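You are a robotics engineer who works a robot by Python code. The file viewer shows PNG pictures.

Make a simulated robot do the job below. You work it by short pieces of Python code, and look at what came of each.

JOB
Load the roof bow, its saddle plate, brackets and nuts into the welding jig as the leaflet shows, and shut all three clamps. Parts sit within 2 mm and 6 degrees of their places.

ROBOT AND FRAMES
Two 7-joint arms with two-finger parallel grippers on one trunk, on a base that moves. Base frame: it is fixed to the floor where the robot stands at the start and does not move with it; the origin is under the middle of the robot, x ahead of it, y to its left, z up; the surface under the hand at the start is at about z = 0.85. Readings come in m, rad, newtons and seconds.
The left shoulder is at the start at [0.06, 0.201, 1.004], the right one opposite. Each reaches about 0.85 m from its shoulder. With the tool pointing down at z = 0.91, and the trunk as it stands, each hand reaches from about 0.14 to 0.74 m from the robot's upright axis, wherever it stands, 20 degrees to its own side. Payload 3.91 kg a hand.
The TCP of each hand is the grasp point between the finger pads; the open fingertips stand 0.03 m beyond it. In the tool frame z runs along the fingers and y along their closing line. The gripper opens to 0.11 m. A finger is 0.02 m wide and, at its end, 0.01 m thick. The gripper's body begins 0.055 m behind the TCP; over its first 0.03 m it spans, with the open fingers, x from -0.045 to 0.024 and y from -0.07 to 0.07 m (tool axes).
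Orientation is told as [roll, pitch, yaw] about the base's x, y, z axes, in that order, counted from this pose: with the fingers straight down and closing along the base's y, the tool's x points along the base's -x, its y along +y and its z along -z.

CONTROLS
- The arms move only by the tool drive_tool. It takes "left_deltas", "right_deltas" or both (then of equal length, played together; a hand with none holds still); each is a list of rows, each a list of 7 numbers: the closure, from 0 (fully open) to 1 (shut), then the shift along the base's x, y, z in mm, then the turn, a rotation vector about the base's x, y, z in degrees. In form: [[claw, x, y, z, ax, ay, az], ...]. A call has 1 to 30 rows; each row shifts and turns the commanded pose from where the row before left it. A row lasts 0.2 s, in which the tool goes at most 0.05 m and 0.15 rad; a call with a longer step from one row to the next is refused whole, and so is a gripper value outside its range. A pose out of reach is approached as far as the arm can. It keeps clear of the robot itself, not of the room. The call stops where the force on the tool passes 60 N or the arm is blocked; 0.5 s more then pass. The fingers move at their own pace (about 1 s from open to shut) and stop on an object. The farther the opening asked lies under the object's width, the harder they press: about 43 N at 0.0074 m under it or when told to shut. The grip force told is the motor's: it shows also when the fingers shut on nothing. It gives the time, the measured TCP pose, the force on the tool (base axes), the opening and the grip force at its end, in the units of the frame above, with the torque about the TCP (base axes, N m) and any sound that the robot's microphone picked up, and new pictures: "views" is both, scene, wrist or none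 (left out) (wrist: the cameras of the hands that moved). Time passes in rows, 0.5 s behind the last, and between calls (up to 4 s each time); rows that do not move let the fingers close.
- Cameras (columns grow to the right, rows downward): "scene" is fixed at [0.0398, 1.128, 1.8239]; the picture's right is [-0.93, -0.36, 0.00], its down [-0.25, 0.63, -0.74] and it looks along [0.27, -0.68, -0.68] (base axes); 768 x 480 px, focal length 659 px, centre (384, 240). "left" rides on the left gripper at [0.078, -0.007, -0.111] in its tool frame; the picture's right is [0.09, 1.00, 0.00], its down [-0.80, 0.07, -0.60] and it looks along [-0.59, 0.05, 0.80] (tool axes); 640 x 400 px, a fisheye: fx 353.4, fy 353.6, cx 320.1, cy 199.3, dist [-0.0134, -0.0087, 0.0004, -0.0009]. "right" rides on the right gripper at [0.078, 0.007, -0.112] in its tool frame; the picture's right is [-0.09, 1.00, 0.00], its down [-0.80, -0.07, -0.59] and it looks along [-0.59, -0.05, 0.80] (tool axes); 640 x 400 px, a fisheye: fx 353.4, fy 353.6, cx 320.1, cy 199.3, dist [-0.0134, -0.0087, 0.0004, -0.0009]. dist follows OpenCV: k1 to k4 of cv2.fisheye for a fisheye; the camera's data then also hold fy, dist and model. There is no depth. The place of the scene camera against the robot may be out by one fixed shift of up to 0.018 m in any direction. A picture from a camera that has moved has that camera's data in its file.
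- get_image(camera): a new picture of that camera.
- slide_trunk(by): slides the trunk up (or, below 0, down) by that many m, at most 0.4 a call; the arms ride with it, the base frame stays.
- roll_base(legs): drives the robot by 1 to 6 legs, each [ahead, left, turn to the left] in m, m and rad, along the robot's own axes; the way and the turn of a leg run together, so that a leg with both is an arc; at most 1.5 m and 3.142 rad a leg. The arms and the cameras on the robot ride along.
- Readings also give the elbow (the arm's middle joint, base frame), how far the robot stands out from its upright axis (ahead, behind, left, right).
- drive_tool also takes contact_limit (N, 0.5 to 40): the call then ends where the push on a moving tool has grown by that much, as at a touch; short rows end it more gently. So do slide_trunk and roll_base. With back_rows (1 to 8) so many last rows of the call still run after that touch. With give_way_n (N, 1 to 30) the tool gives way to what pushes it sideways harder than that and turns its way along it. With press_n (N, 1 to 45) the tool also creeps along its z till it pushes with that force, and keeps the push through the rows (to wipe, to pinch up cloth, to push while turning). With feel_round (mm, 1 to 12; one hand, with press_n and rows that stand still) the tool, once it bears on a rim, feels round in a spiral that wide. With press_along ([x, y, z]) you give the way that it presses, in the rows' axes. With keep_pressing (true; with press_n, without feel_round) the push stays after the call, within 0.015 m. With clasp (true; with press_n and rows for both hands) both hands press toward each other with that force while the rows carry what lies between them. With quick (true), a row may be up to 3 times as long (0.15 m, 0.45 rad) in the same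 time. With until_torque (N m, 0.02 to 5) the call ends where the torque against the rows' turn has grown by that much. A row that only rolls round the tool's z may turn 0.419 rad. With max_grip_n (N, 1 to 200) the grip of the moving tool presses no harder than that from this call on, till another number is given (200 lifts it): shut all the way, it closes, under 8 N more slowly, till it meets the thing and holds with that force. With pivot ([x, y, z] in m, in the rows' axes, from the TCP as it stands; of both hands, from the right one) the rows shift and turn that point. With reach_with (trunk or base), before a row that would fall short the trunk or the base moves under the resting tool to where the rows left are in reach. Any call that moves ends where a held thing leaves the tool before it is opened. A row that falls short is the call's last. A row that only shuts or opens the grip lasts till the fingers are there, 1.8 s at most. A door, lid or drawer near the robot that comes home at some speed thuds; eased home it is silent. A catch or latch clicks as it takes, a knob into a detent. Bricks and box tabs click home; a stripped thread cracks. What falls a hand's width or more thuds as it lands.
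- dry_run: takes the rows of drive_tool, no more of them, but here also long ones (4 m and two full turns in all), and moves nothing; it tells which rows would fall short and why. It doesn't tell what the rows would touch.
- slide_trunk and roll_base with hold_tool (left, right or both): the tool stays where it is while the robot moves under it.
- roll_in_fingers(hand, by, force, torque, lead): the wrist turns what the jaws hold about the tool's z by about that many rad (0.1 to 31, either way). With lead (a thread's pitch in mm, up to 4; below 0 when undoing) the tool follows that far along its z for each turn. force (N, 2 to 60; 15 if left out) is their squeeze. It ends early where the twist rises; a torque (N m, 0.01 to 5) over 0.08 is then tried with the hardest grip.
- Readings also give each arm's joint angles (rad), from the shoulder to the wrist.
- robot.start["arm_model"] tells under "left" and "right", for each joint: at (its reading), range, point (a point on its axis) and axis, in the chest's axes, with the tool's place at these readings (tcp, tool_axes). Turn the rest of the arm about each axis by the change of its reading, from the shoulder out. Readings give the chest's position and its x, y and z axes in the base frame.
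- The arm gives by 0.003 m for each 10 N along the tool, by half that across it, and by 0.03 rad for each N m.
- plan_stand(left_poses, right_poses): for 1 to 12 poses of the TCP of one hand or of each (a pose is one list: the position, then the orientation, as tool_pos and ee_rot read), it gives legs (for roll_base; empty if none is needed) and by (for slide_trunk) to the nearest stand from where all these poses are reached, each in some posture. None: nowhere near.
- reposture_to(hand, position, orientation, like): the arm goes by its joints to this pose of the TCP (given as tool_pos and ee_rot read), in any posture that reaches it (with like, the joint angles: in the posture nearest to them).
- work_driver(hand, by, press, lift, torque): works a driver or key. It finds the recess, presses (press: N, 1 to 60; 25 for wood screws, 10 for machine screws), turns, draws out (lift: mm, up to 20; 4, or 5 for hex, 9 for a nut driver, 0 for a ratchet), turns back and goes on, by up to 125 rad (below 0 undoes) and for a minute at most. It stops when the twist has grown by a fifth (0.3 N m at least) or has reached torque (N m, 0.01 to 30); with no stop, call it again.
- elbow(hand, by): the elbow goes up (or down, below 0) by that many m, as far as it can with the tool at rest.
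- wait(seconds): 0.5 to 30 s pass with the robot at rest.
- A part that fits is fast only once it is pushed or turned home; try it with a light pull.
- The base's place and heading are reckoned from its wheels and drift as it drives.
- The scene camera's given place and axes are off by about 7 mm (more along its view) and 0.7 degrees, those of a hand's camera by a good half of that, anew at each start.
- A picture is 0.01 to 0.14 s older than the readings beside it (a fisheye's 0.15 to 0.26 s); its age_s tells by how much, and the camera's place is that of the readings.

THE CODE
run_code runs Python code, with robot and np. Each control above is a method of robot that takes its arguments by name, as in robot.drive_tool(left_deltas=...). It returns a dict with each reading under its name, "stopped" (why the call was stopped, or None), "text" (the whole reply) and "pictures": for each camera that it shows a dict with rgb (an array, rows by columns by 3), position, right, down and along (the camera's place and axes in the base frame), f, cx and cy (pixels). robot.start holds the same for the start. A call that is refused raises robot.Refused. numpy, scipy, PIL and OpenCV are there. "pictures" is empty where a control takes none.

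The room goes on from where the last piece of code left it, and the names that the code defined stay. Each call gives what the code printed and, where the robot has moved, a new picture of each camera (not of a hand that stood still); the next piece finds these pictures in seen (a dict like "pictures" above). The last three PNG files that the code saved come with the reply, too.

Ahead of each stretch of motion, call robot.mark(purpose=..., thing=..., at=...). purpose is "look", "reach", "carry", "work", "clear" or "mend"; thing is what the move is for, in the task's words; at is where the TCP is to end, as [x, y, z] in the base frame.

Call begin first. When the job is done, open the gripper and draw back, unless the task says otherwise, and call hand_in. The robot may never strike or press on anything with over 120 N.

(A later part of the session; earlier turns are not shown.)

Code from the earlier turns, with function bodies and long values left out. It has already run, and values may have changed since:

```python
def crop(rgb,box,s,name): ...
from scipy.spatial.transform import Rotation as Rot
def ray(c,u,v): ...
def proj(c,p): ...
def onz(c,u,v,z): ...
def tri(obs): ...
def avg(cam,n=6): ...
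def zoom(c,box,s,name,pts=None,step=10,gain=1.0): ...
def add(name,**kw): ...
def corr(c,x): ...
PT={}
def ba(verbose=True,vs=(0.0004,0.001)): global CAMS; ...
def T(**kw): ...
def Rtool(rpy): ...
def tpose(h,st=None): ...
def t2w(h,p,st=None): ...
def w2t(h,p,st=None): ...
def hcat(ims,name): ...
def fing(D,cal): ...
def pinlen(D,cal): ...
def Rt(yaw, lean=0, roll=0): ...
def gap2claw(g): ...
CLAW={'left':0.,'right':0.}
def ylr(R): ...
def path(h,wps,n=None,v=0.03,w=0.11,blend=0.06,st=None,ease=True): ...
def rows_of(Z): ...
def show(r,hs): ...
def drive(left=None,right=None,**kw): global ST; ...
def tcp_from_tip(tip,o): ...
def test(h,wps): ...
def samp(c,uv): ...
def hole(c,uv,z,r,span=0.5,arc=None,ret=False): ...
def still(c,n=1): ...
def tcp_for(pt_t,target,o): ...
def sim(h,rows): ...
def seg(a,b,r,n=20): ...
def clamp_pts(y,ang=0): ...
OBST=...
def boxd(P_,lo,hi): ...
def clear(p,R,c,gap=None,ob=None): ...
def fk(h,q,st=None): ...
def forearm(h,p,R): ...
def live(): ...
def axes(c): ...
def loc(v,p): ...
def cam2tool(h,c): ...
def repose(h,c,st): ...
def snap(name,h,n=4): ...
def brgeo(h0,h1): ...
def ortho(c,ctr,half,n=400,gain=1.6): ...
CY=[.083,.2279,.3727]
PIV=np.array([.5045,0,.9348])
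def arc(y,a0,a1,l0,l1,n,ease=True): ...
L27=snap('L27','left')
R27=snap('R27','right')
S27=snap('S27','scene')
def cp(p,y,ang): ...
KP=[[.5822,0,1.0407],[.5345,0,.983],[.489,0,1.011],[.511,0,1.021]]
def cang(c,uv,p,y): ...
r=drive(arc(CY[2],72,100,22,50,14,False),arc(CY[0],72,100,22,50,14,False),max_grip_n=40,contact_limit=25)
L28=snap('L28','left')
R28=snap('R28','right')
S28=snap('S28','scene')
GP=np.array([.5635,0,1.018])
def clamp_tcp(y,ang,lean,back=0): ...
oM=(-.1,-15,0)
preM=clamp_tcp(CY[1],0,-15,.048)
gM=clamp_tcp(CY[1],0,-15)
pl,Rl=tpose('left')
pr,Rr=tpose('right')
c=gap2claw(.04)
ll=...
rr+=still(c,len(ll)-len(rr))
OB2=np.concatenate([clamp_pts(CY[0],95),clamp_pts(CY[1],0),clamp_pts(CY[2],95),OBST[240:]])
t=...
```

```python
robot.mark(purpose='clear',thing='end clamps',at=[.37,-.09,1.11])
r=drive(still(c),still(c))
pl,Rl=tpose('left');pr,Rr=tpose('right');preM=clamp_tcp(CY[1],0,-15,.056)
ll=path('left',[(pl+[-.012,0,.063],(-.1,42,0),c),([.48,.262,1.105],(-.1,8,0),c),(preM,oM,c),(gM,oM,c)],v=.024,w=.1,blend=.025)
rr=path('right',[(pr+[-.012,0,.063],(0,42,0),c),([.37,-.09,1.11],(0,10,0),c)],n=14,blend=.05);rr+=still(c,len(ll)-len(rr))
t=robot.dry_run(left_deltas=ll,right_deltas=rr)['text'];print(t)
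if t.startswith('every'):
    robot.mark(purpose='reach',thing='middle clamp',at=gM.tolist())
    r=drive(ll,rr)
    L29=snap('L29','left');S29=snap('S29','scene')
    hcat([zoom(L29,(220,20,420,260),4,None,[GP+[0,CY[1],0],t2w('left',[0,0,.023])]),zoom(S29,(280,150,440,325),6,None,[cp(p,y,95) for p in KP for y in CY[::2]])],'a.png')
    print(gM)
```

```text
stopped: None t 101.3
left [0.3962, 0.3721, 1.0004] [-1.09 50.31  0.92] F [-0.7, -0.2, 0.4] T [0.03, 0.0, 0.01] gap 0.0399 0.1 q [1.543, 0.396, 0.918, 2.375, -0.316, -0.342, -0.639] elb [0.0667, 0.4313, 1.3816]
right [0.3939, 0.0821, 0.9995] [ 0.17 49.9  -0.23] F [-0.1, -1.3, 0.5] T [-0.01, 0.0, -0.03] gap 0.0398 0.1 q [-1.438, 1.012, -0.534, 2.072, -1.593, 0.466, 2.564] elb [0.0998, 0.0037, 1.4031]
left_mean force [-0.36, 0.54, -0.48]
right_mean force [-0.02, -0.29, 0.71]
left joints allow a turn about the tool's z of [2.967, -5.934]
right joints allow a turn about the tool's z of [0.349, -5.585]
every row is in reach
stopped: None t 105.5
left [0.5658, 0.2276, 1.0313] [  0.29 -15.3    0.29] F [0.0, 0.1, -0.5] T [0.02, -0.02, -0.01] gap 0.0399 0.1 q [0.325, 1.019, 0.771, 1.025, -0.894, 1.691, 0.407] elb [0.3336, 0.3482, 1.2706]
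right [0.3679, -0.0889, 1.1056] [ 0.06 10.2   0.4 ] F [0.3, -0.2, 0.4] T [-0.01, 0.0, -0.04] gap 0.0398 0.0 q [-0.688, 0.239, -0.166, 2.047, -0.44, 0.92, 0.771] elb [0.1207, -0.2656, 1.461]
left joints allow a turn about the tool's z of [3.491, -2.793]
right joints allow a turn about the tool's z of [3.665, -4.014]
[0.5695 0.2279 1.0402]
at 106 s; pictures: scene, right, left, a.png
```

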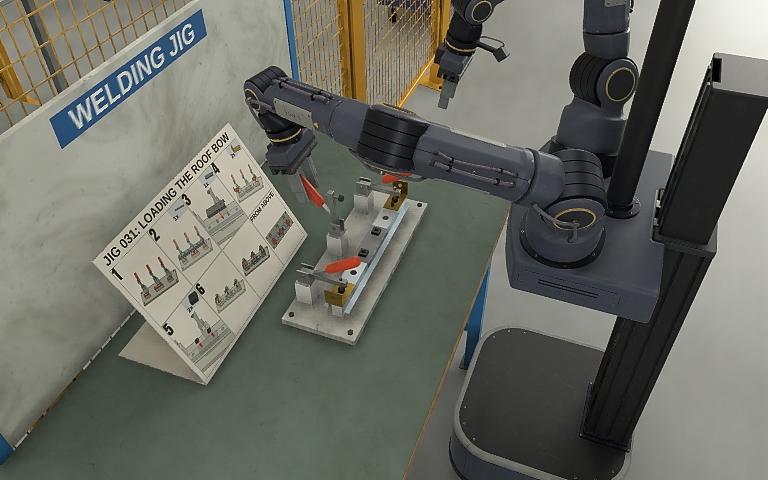

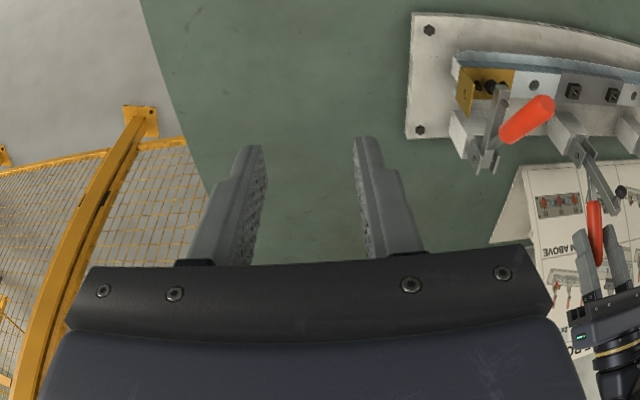

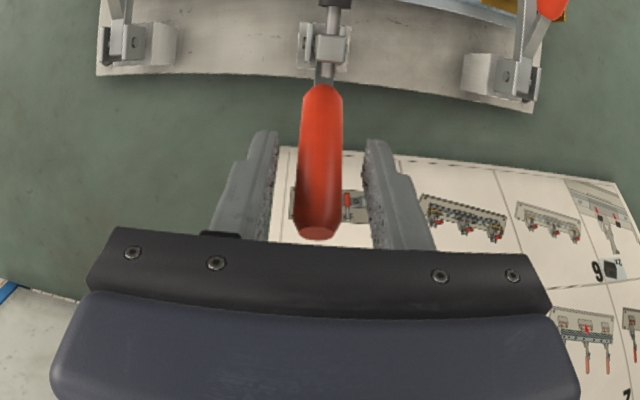

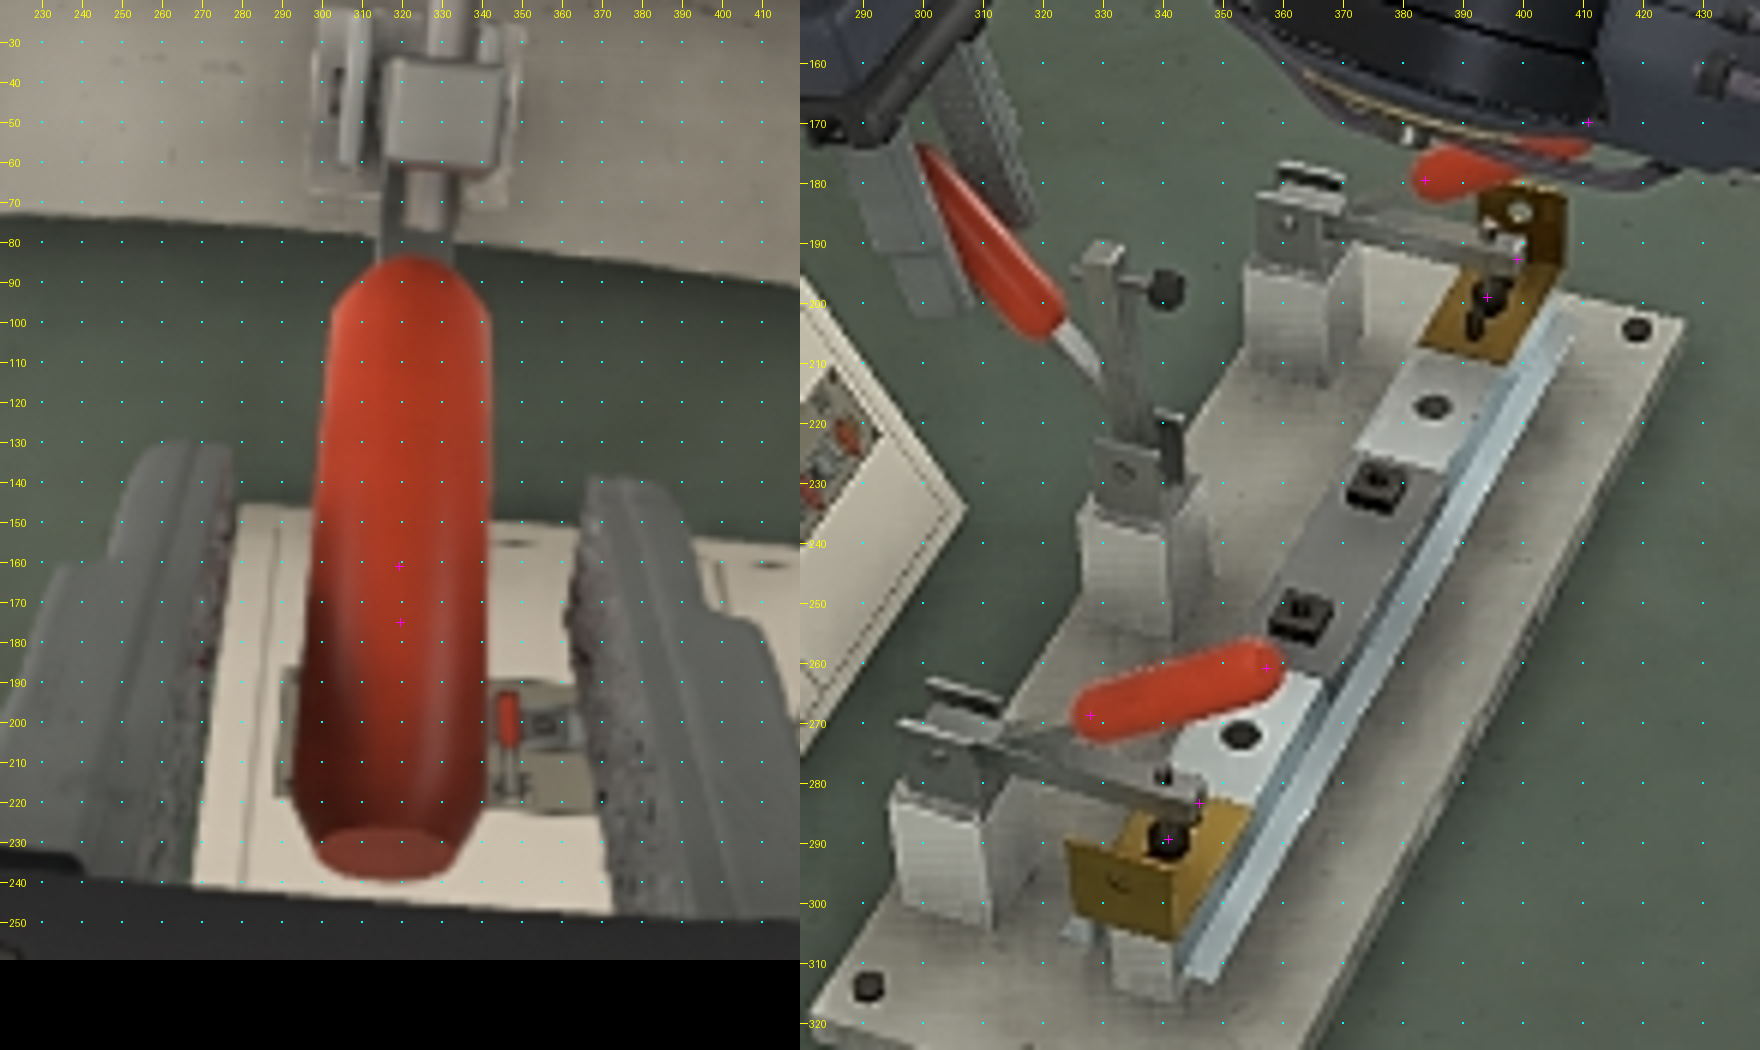

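```python
GP=t2w('left',[0,0,.023])*[1,0,1];print(GP)
A1=arc(CY[1],0,70,-15,12,14);A2=arc(CY[1],70,96,12,38,13,False)
t=robot.dry_run(left_deltas=A1+A2)['text'];print(t)
if t.startswith('every'):
    robot.mark(purpose='work',thing='middle clamp',at=clamp_tcp(CY[1],95,37).tolist())
    r=drive(still(1.0,2)+A1,max_grip_n=15)
    L30=snap('L30','left');R30=snap('R30','right')
    hcat([zoom(L30,(220,0,420,260),4,None,[cp(p,CY[1],70) for p in KP]),zoom(R30,(480,40,640,220),5.5,None,[cp(p,CY[1],70) for p in KP])],'a.png')
```

```text
[0.5597 0.     1.0091]
every row is in reach
stopped: None t 110.7
left [0.449, 0.2273, 1.037] [ 0.52 11.92 -0.23] F [-0.6, 0.3, 5.2] T [0.32, -0.12, 0.11] gap 0.02 12.9 q [0.7, 0.511, 0.93, 1.965, -1.016, 0.956, 0.764] elb [0.1859, 0.4028, 1.3737]
left joints allow a turn about the tool's z of [3.84, -2.443]
at 111 s; pictures: scene, left, a.png
```

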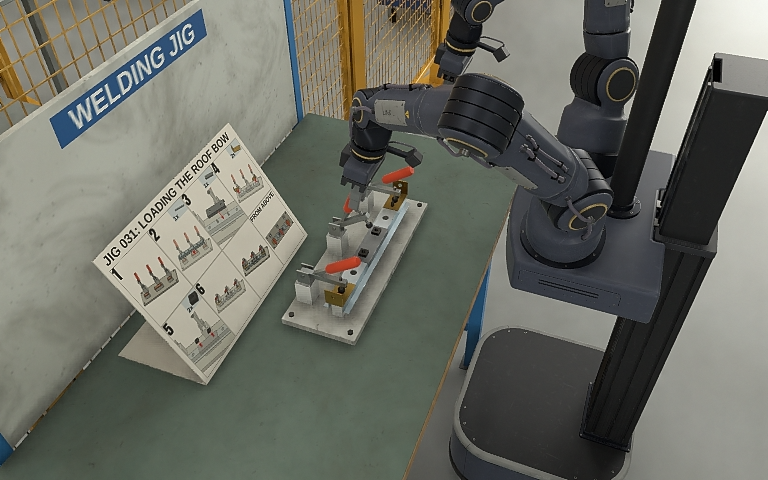

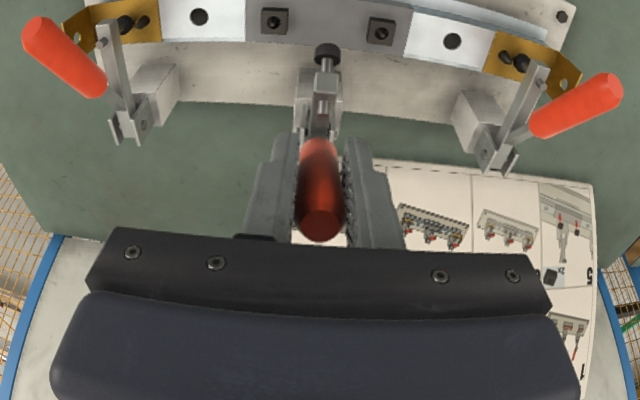

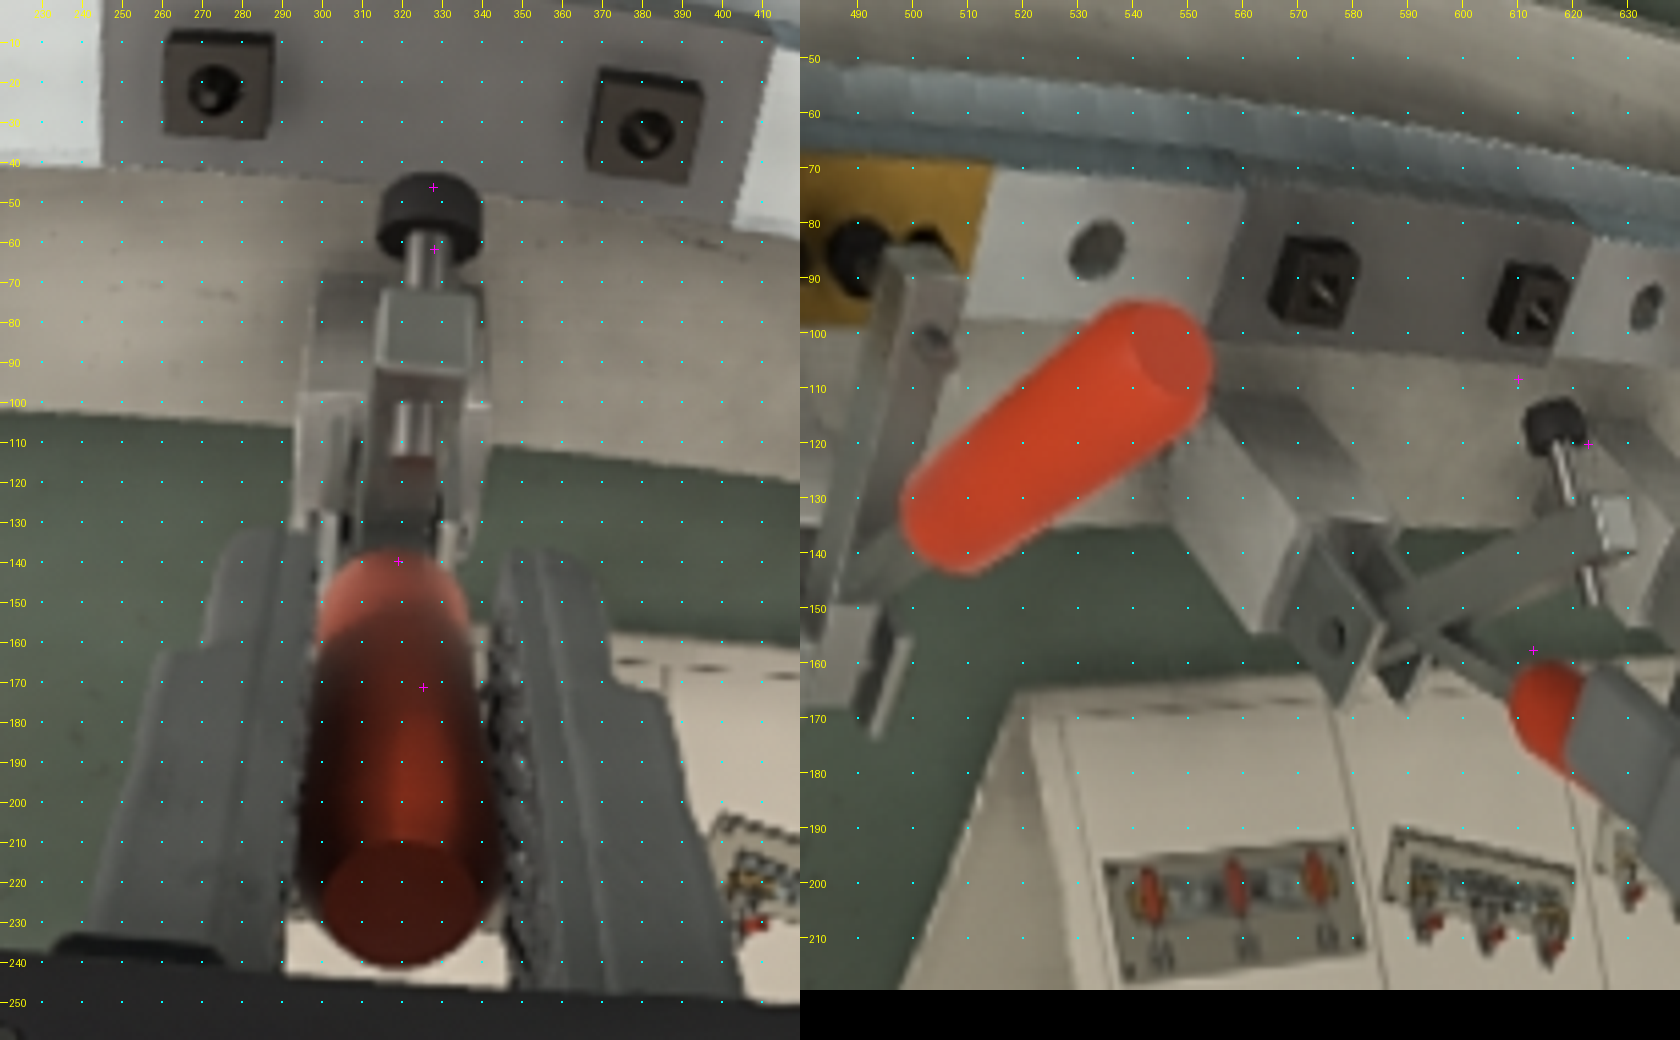

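```python
aa=[cang(L30,(319.5,225.5),KP[0],CY[1]),cang(L30,(325.5,82),KP[3],CY[1]),cang(R30,(616.7,117),KP[2],CY[1])];print(aa)
a0=np.mean([a[0] for a in aa]);da=96-a0;print(da)
A2=arc(CY[1],70,70+da,12,12+da,16,False)
t=robot.dry_run(left_deltas=A2)['text'];print(t)
OB3=np.concatenate([clamp_pts(CY[0],95),clamp_pts(CY[2],95)]);print(np.round([clear(p,R,c,.02,ob=OB3) for p,R,c in sim('left',A2)],3))
if t.startswith('every') and da<38:
    r=drive(A2,max_grip_n=40,contact_limit=25)
    L31=snap('L31','left');R31=snap('R31','right')
    hcat([zoom(L31,(220,0,420,260),4,None,[cp(p,CY[1],95) for p in KP]),zoom(R31,(480,40,640,220),5.5,None,[cp(p,CY[1],95) for p in KP])],'a.png')
```

```text
[(61.1, 0.2), (61.8, 1.3), (60.3, 1.3)]
34.93333333333334
every row is in reach
[0.108 0.105 0.102 0.099 0.096 0.094 0.092 0.09  0.088 0.087 0.086 0.085 0.084 0.083 0.082 0.082]
stopped: None t 114.3
left [0.4027, 0.2275, 0.9904] [ 0.46 46.7  -0.46] F [2.1, 1.2, 15.8] T [0.13, 0.18, 0.24] gap 0.0199 42.9 q [0.908, 0.586, 0.876, 2.539, -2.573, 0.852, 2.046] elb [0.1762, 0.4356, 1.3505]
left joints allow a turn about the tool's z of [5.411, -2.269]
heard click
at 114 s; pictures: scene, left, a.png
```

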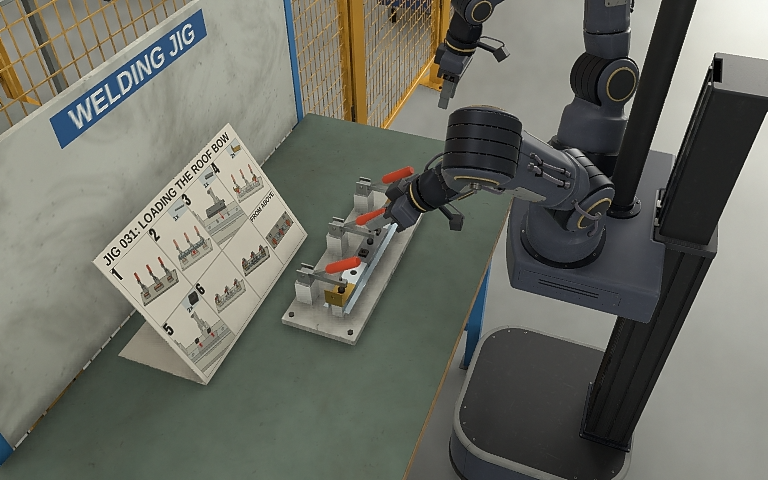

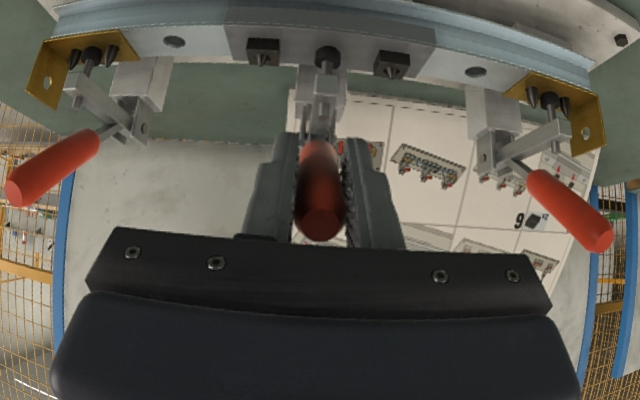

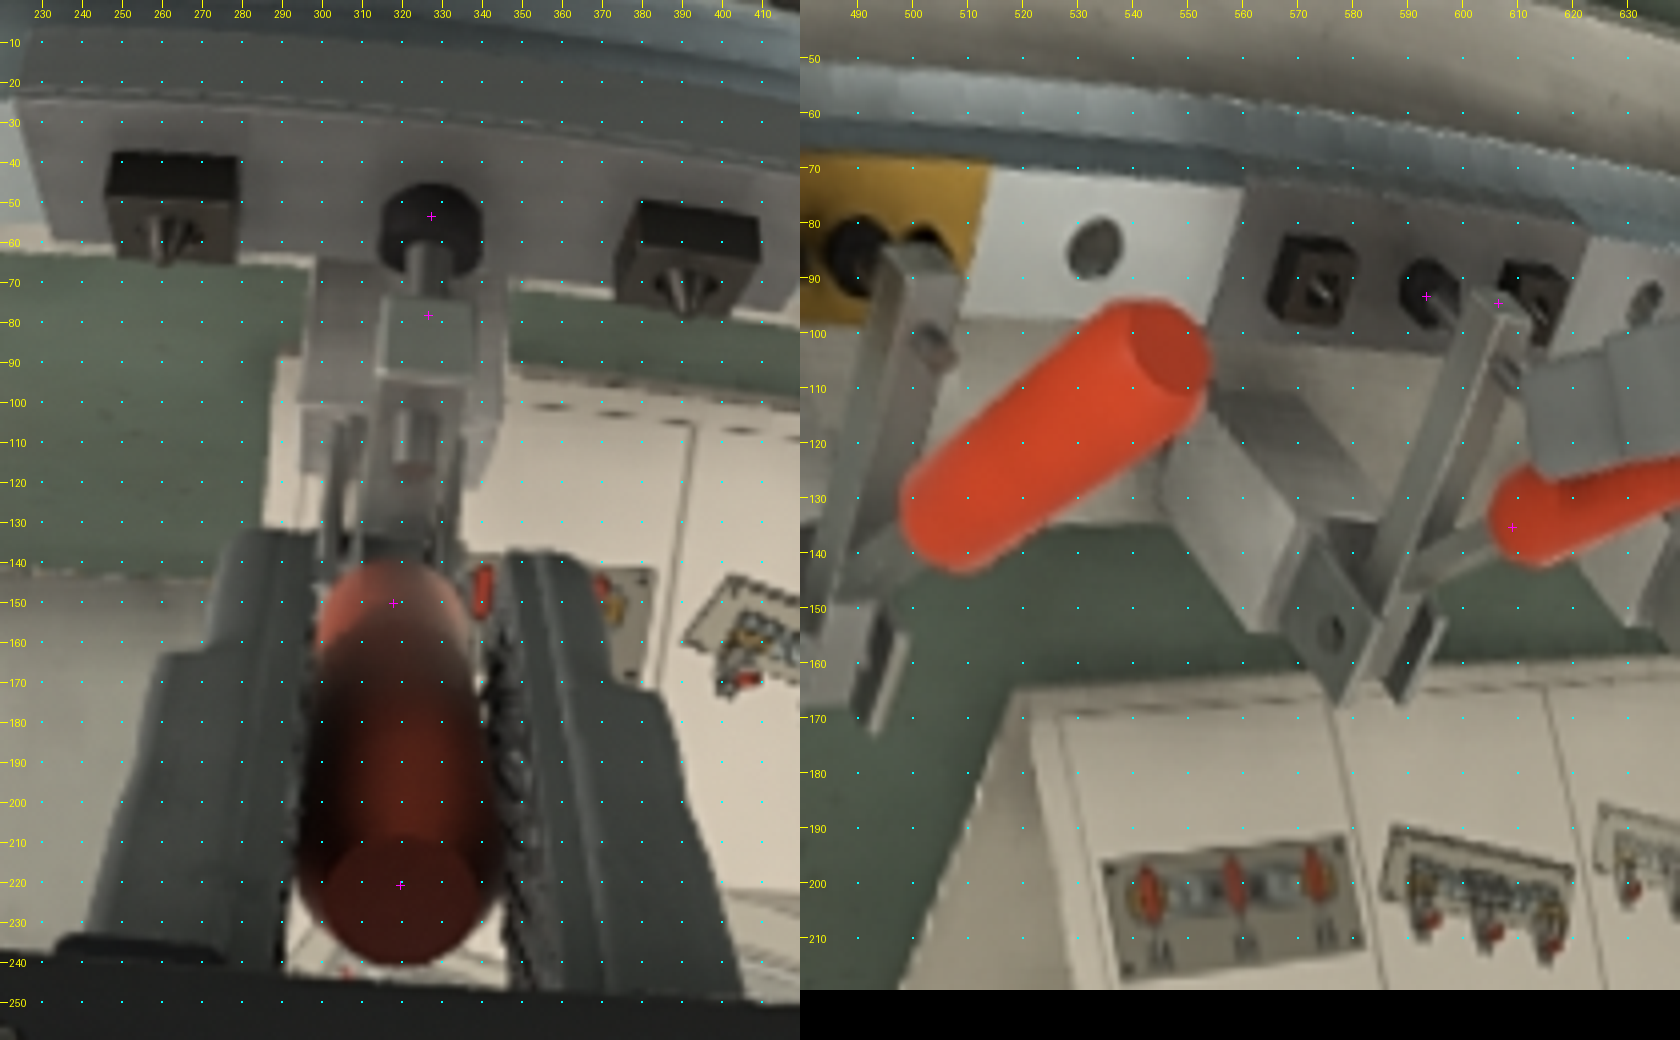

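```python
c=gap2claw(.05);CLAW['left']=c;pl,_=tpose('left')
ll=still(c)+path('left',[(pl+[-.006,0,.07],(0,36,0),c),([.385,.235,1.15],(0,8,0),0.2)],v=.024,w=.09,blend=.05)
t=robot.dry_run(left_deltas=ll)['text'];print(t)
if t.startswith('every'):
    robot.mark(purpose='clear',thing='middle clamp',at=[.385,.235,1.15])
    r=drive(ll)
    L32=snap('L32','left');S32=snap('S32','scene')
    zoom(S32,(270,150,440,350),7,'a.png',[cp(p,y,95) for p in KP for y in CY])
    zoom(L32,(110,20,520,170),4.4,'b.png',[PT['tip%d'%i] for i in range(6)],gain=1.3)
    hcat([ortho(CAMS['L31'],[*PT[n][:2],.9145],.025,400,1.8) for n in('tip3','tip2')]+[ortho(L32,[*PT[n][:2],.9145],.025,400,1.8) for n in('tip3','tip2')],'c.png')
```

```text
every row is in reach
stopped: None t 119.0
left [0.3832, 0.2357, 1.1457] [ 0.06  7.96 -0.11] F [0.2, 0.3, -0.2] T [0.0, 0.01, 0.02] gap 0.0889 0.0 q [0.756, 0.051, 0.929, 1.953, -0.456, 1.114, 0.342] elb [0.0743, 0.3291, 1.4465]
left joints allow a turn about the tool's z of [4.014, -2.618]
at 119 s; pictures: scene, left, a.png, b.png, c.png
```

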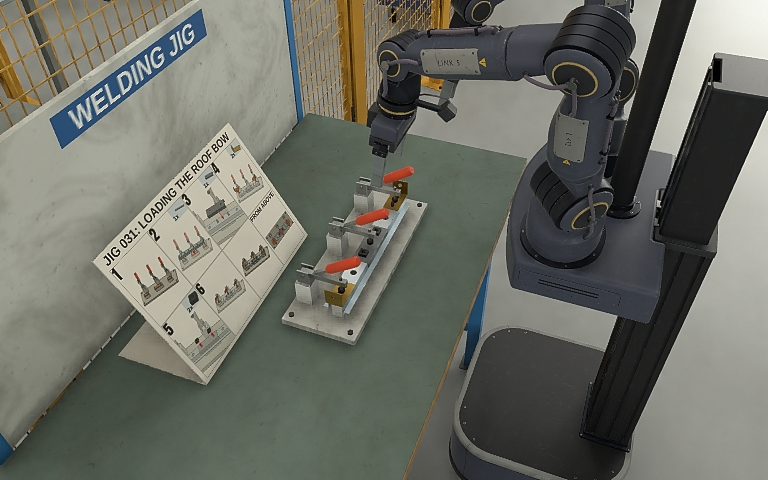

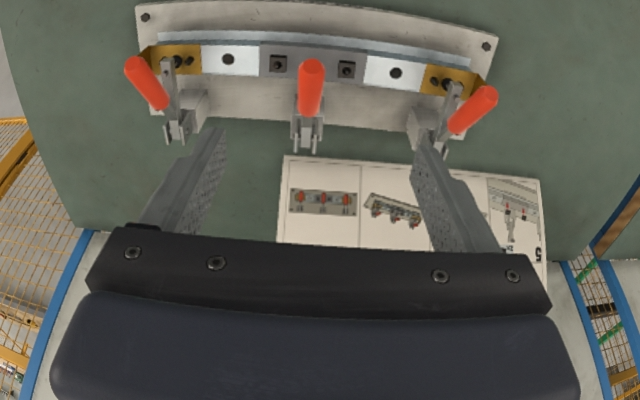

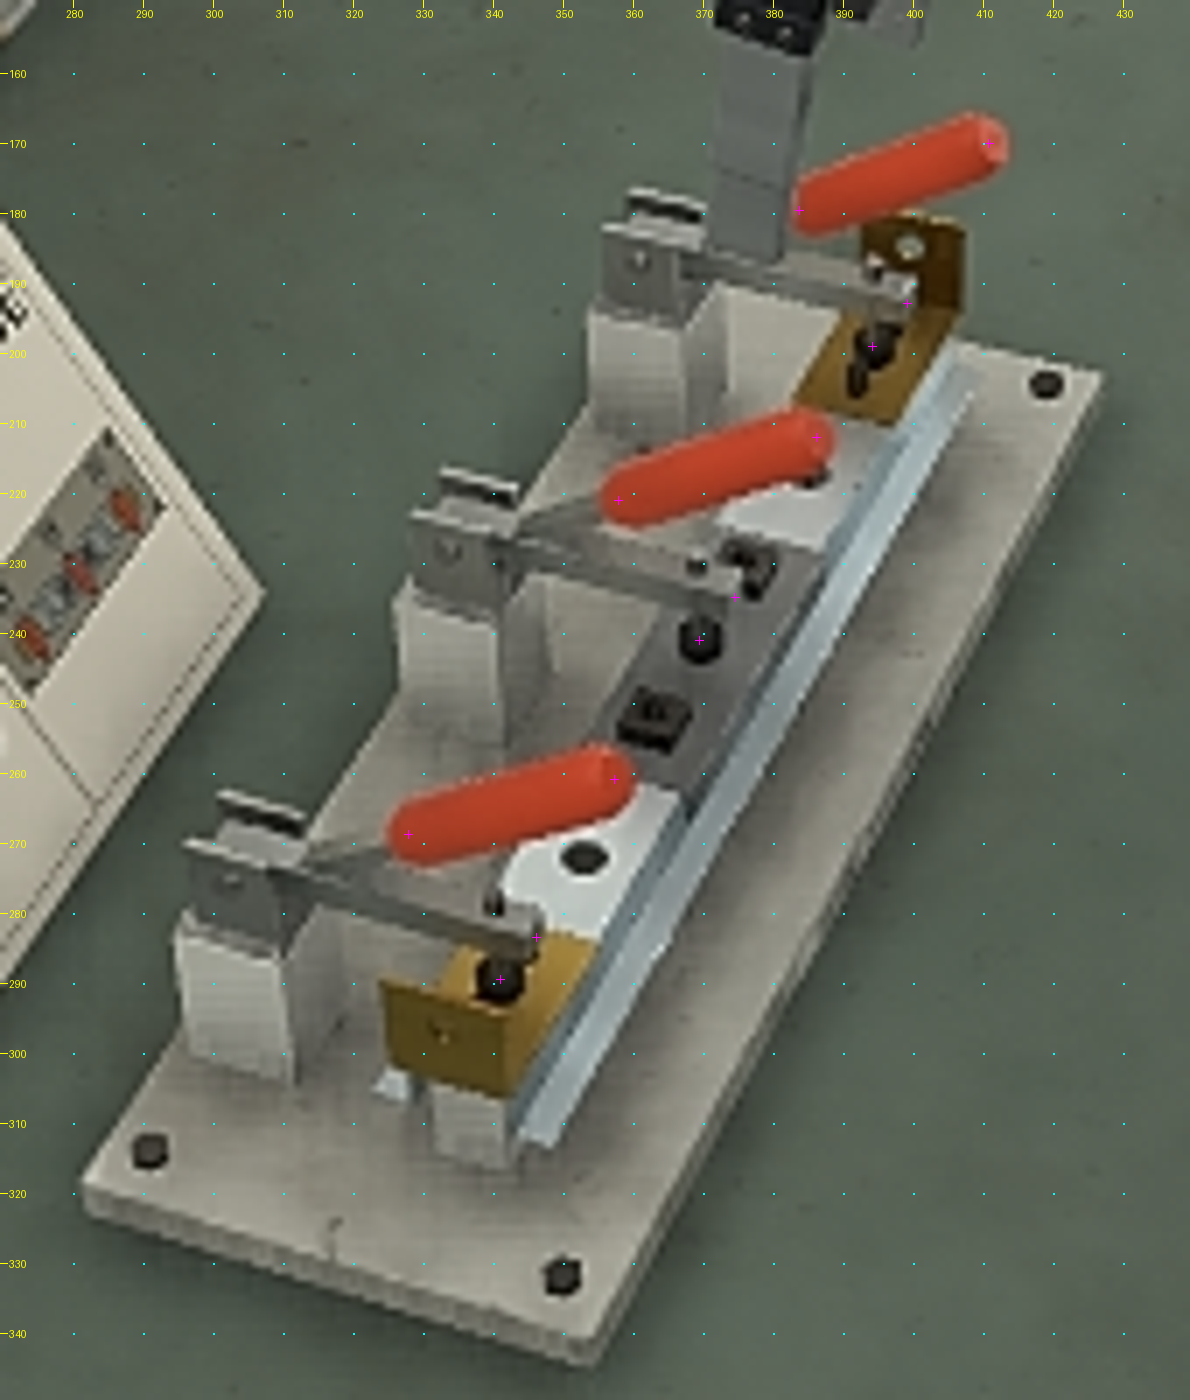

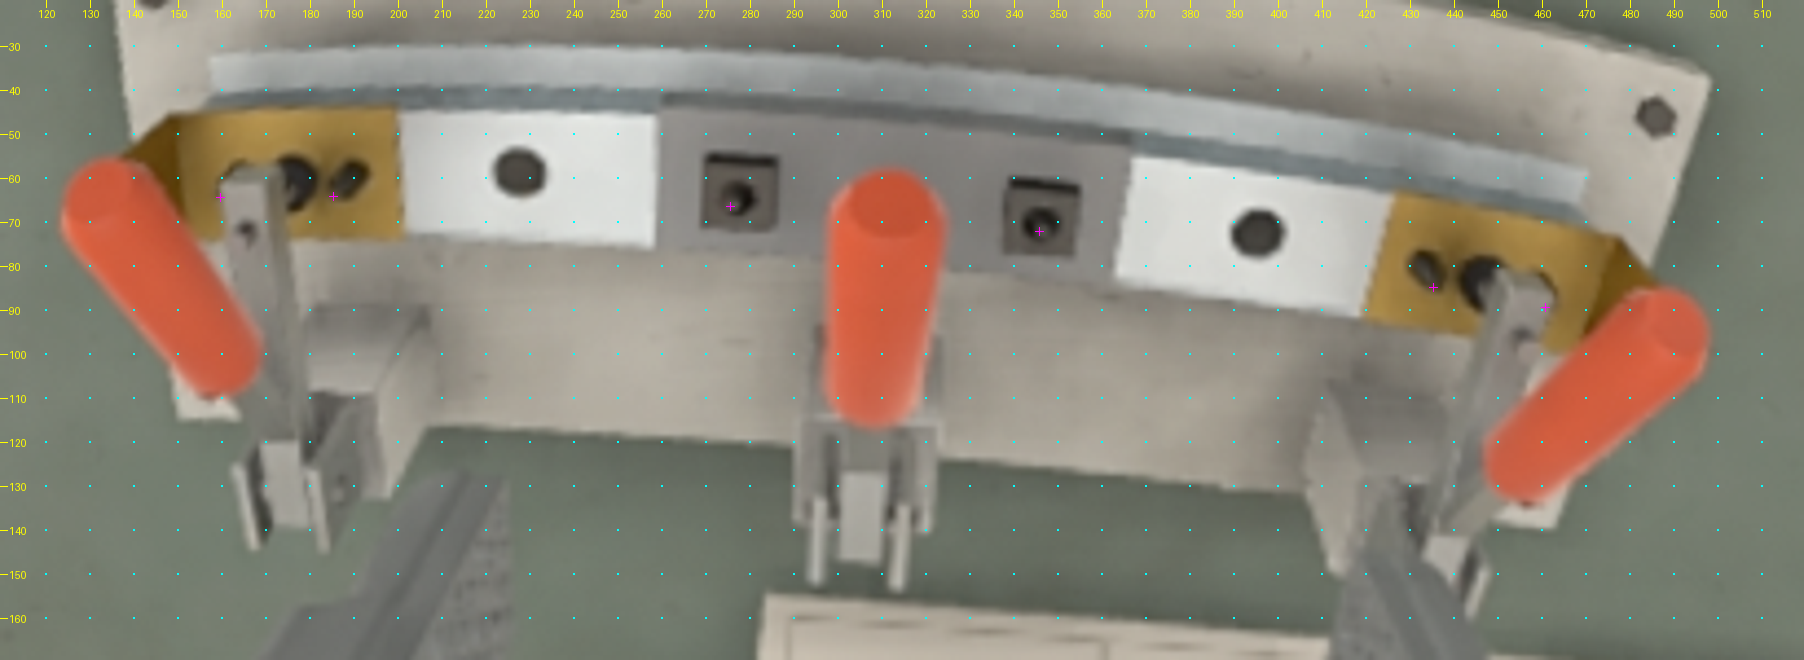

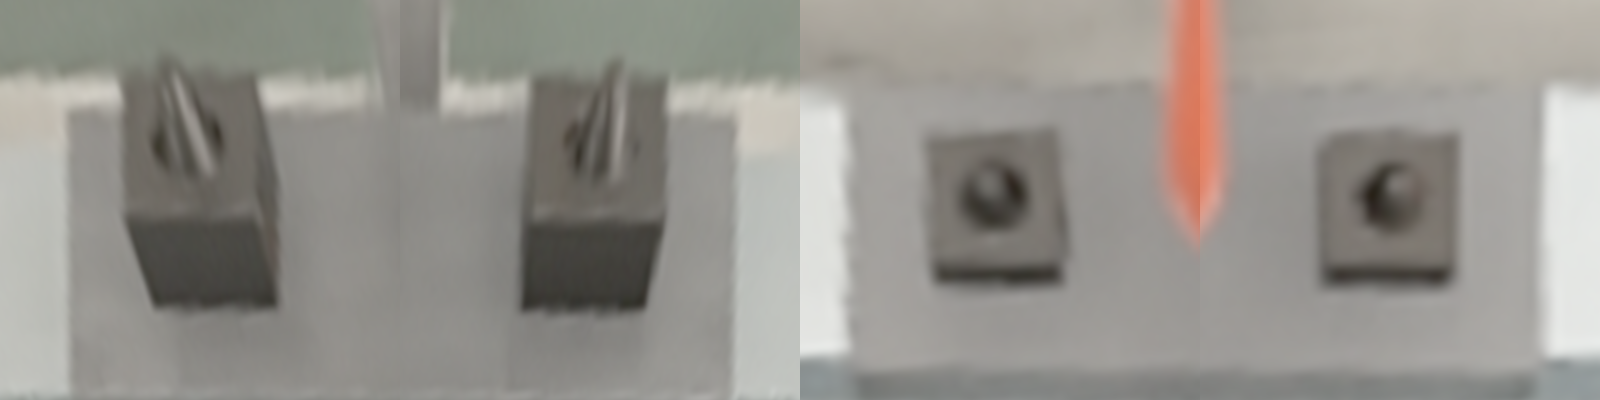

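Request:
hand_in()

```text
Handed in.
```

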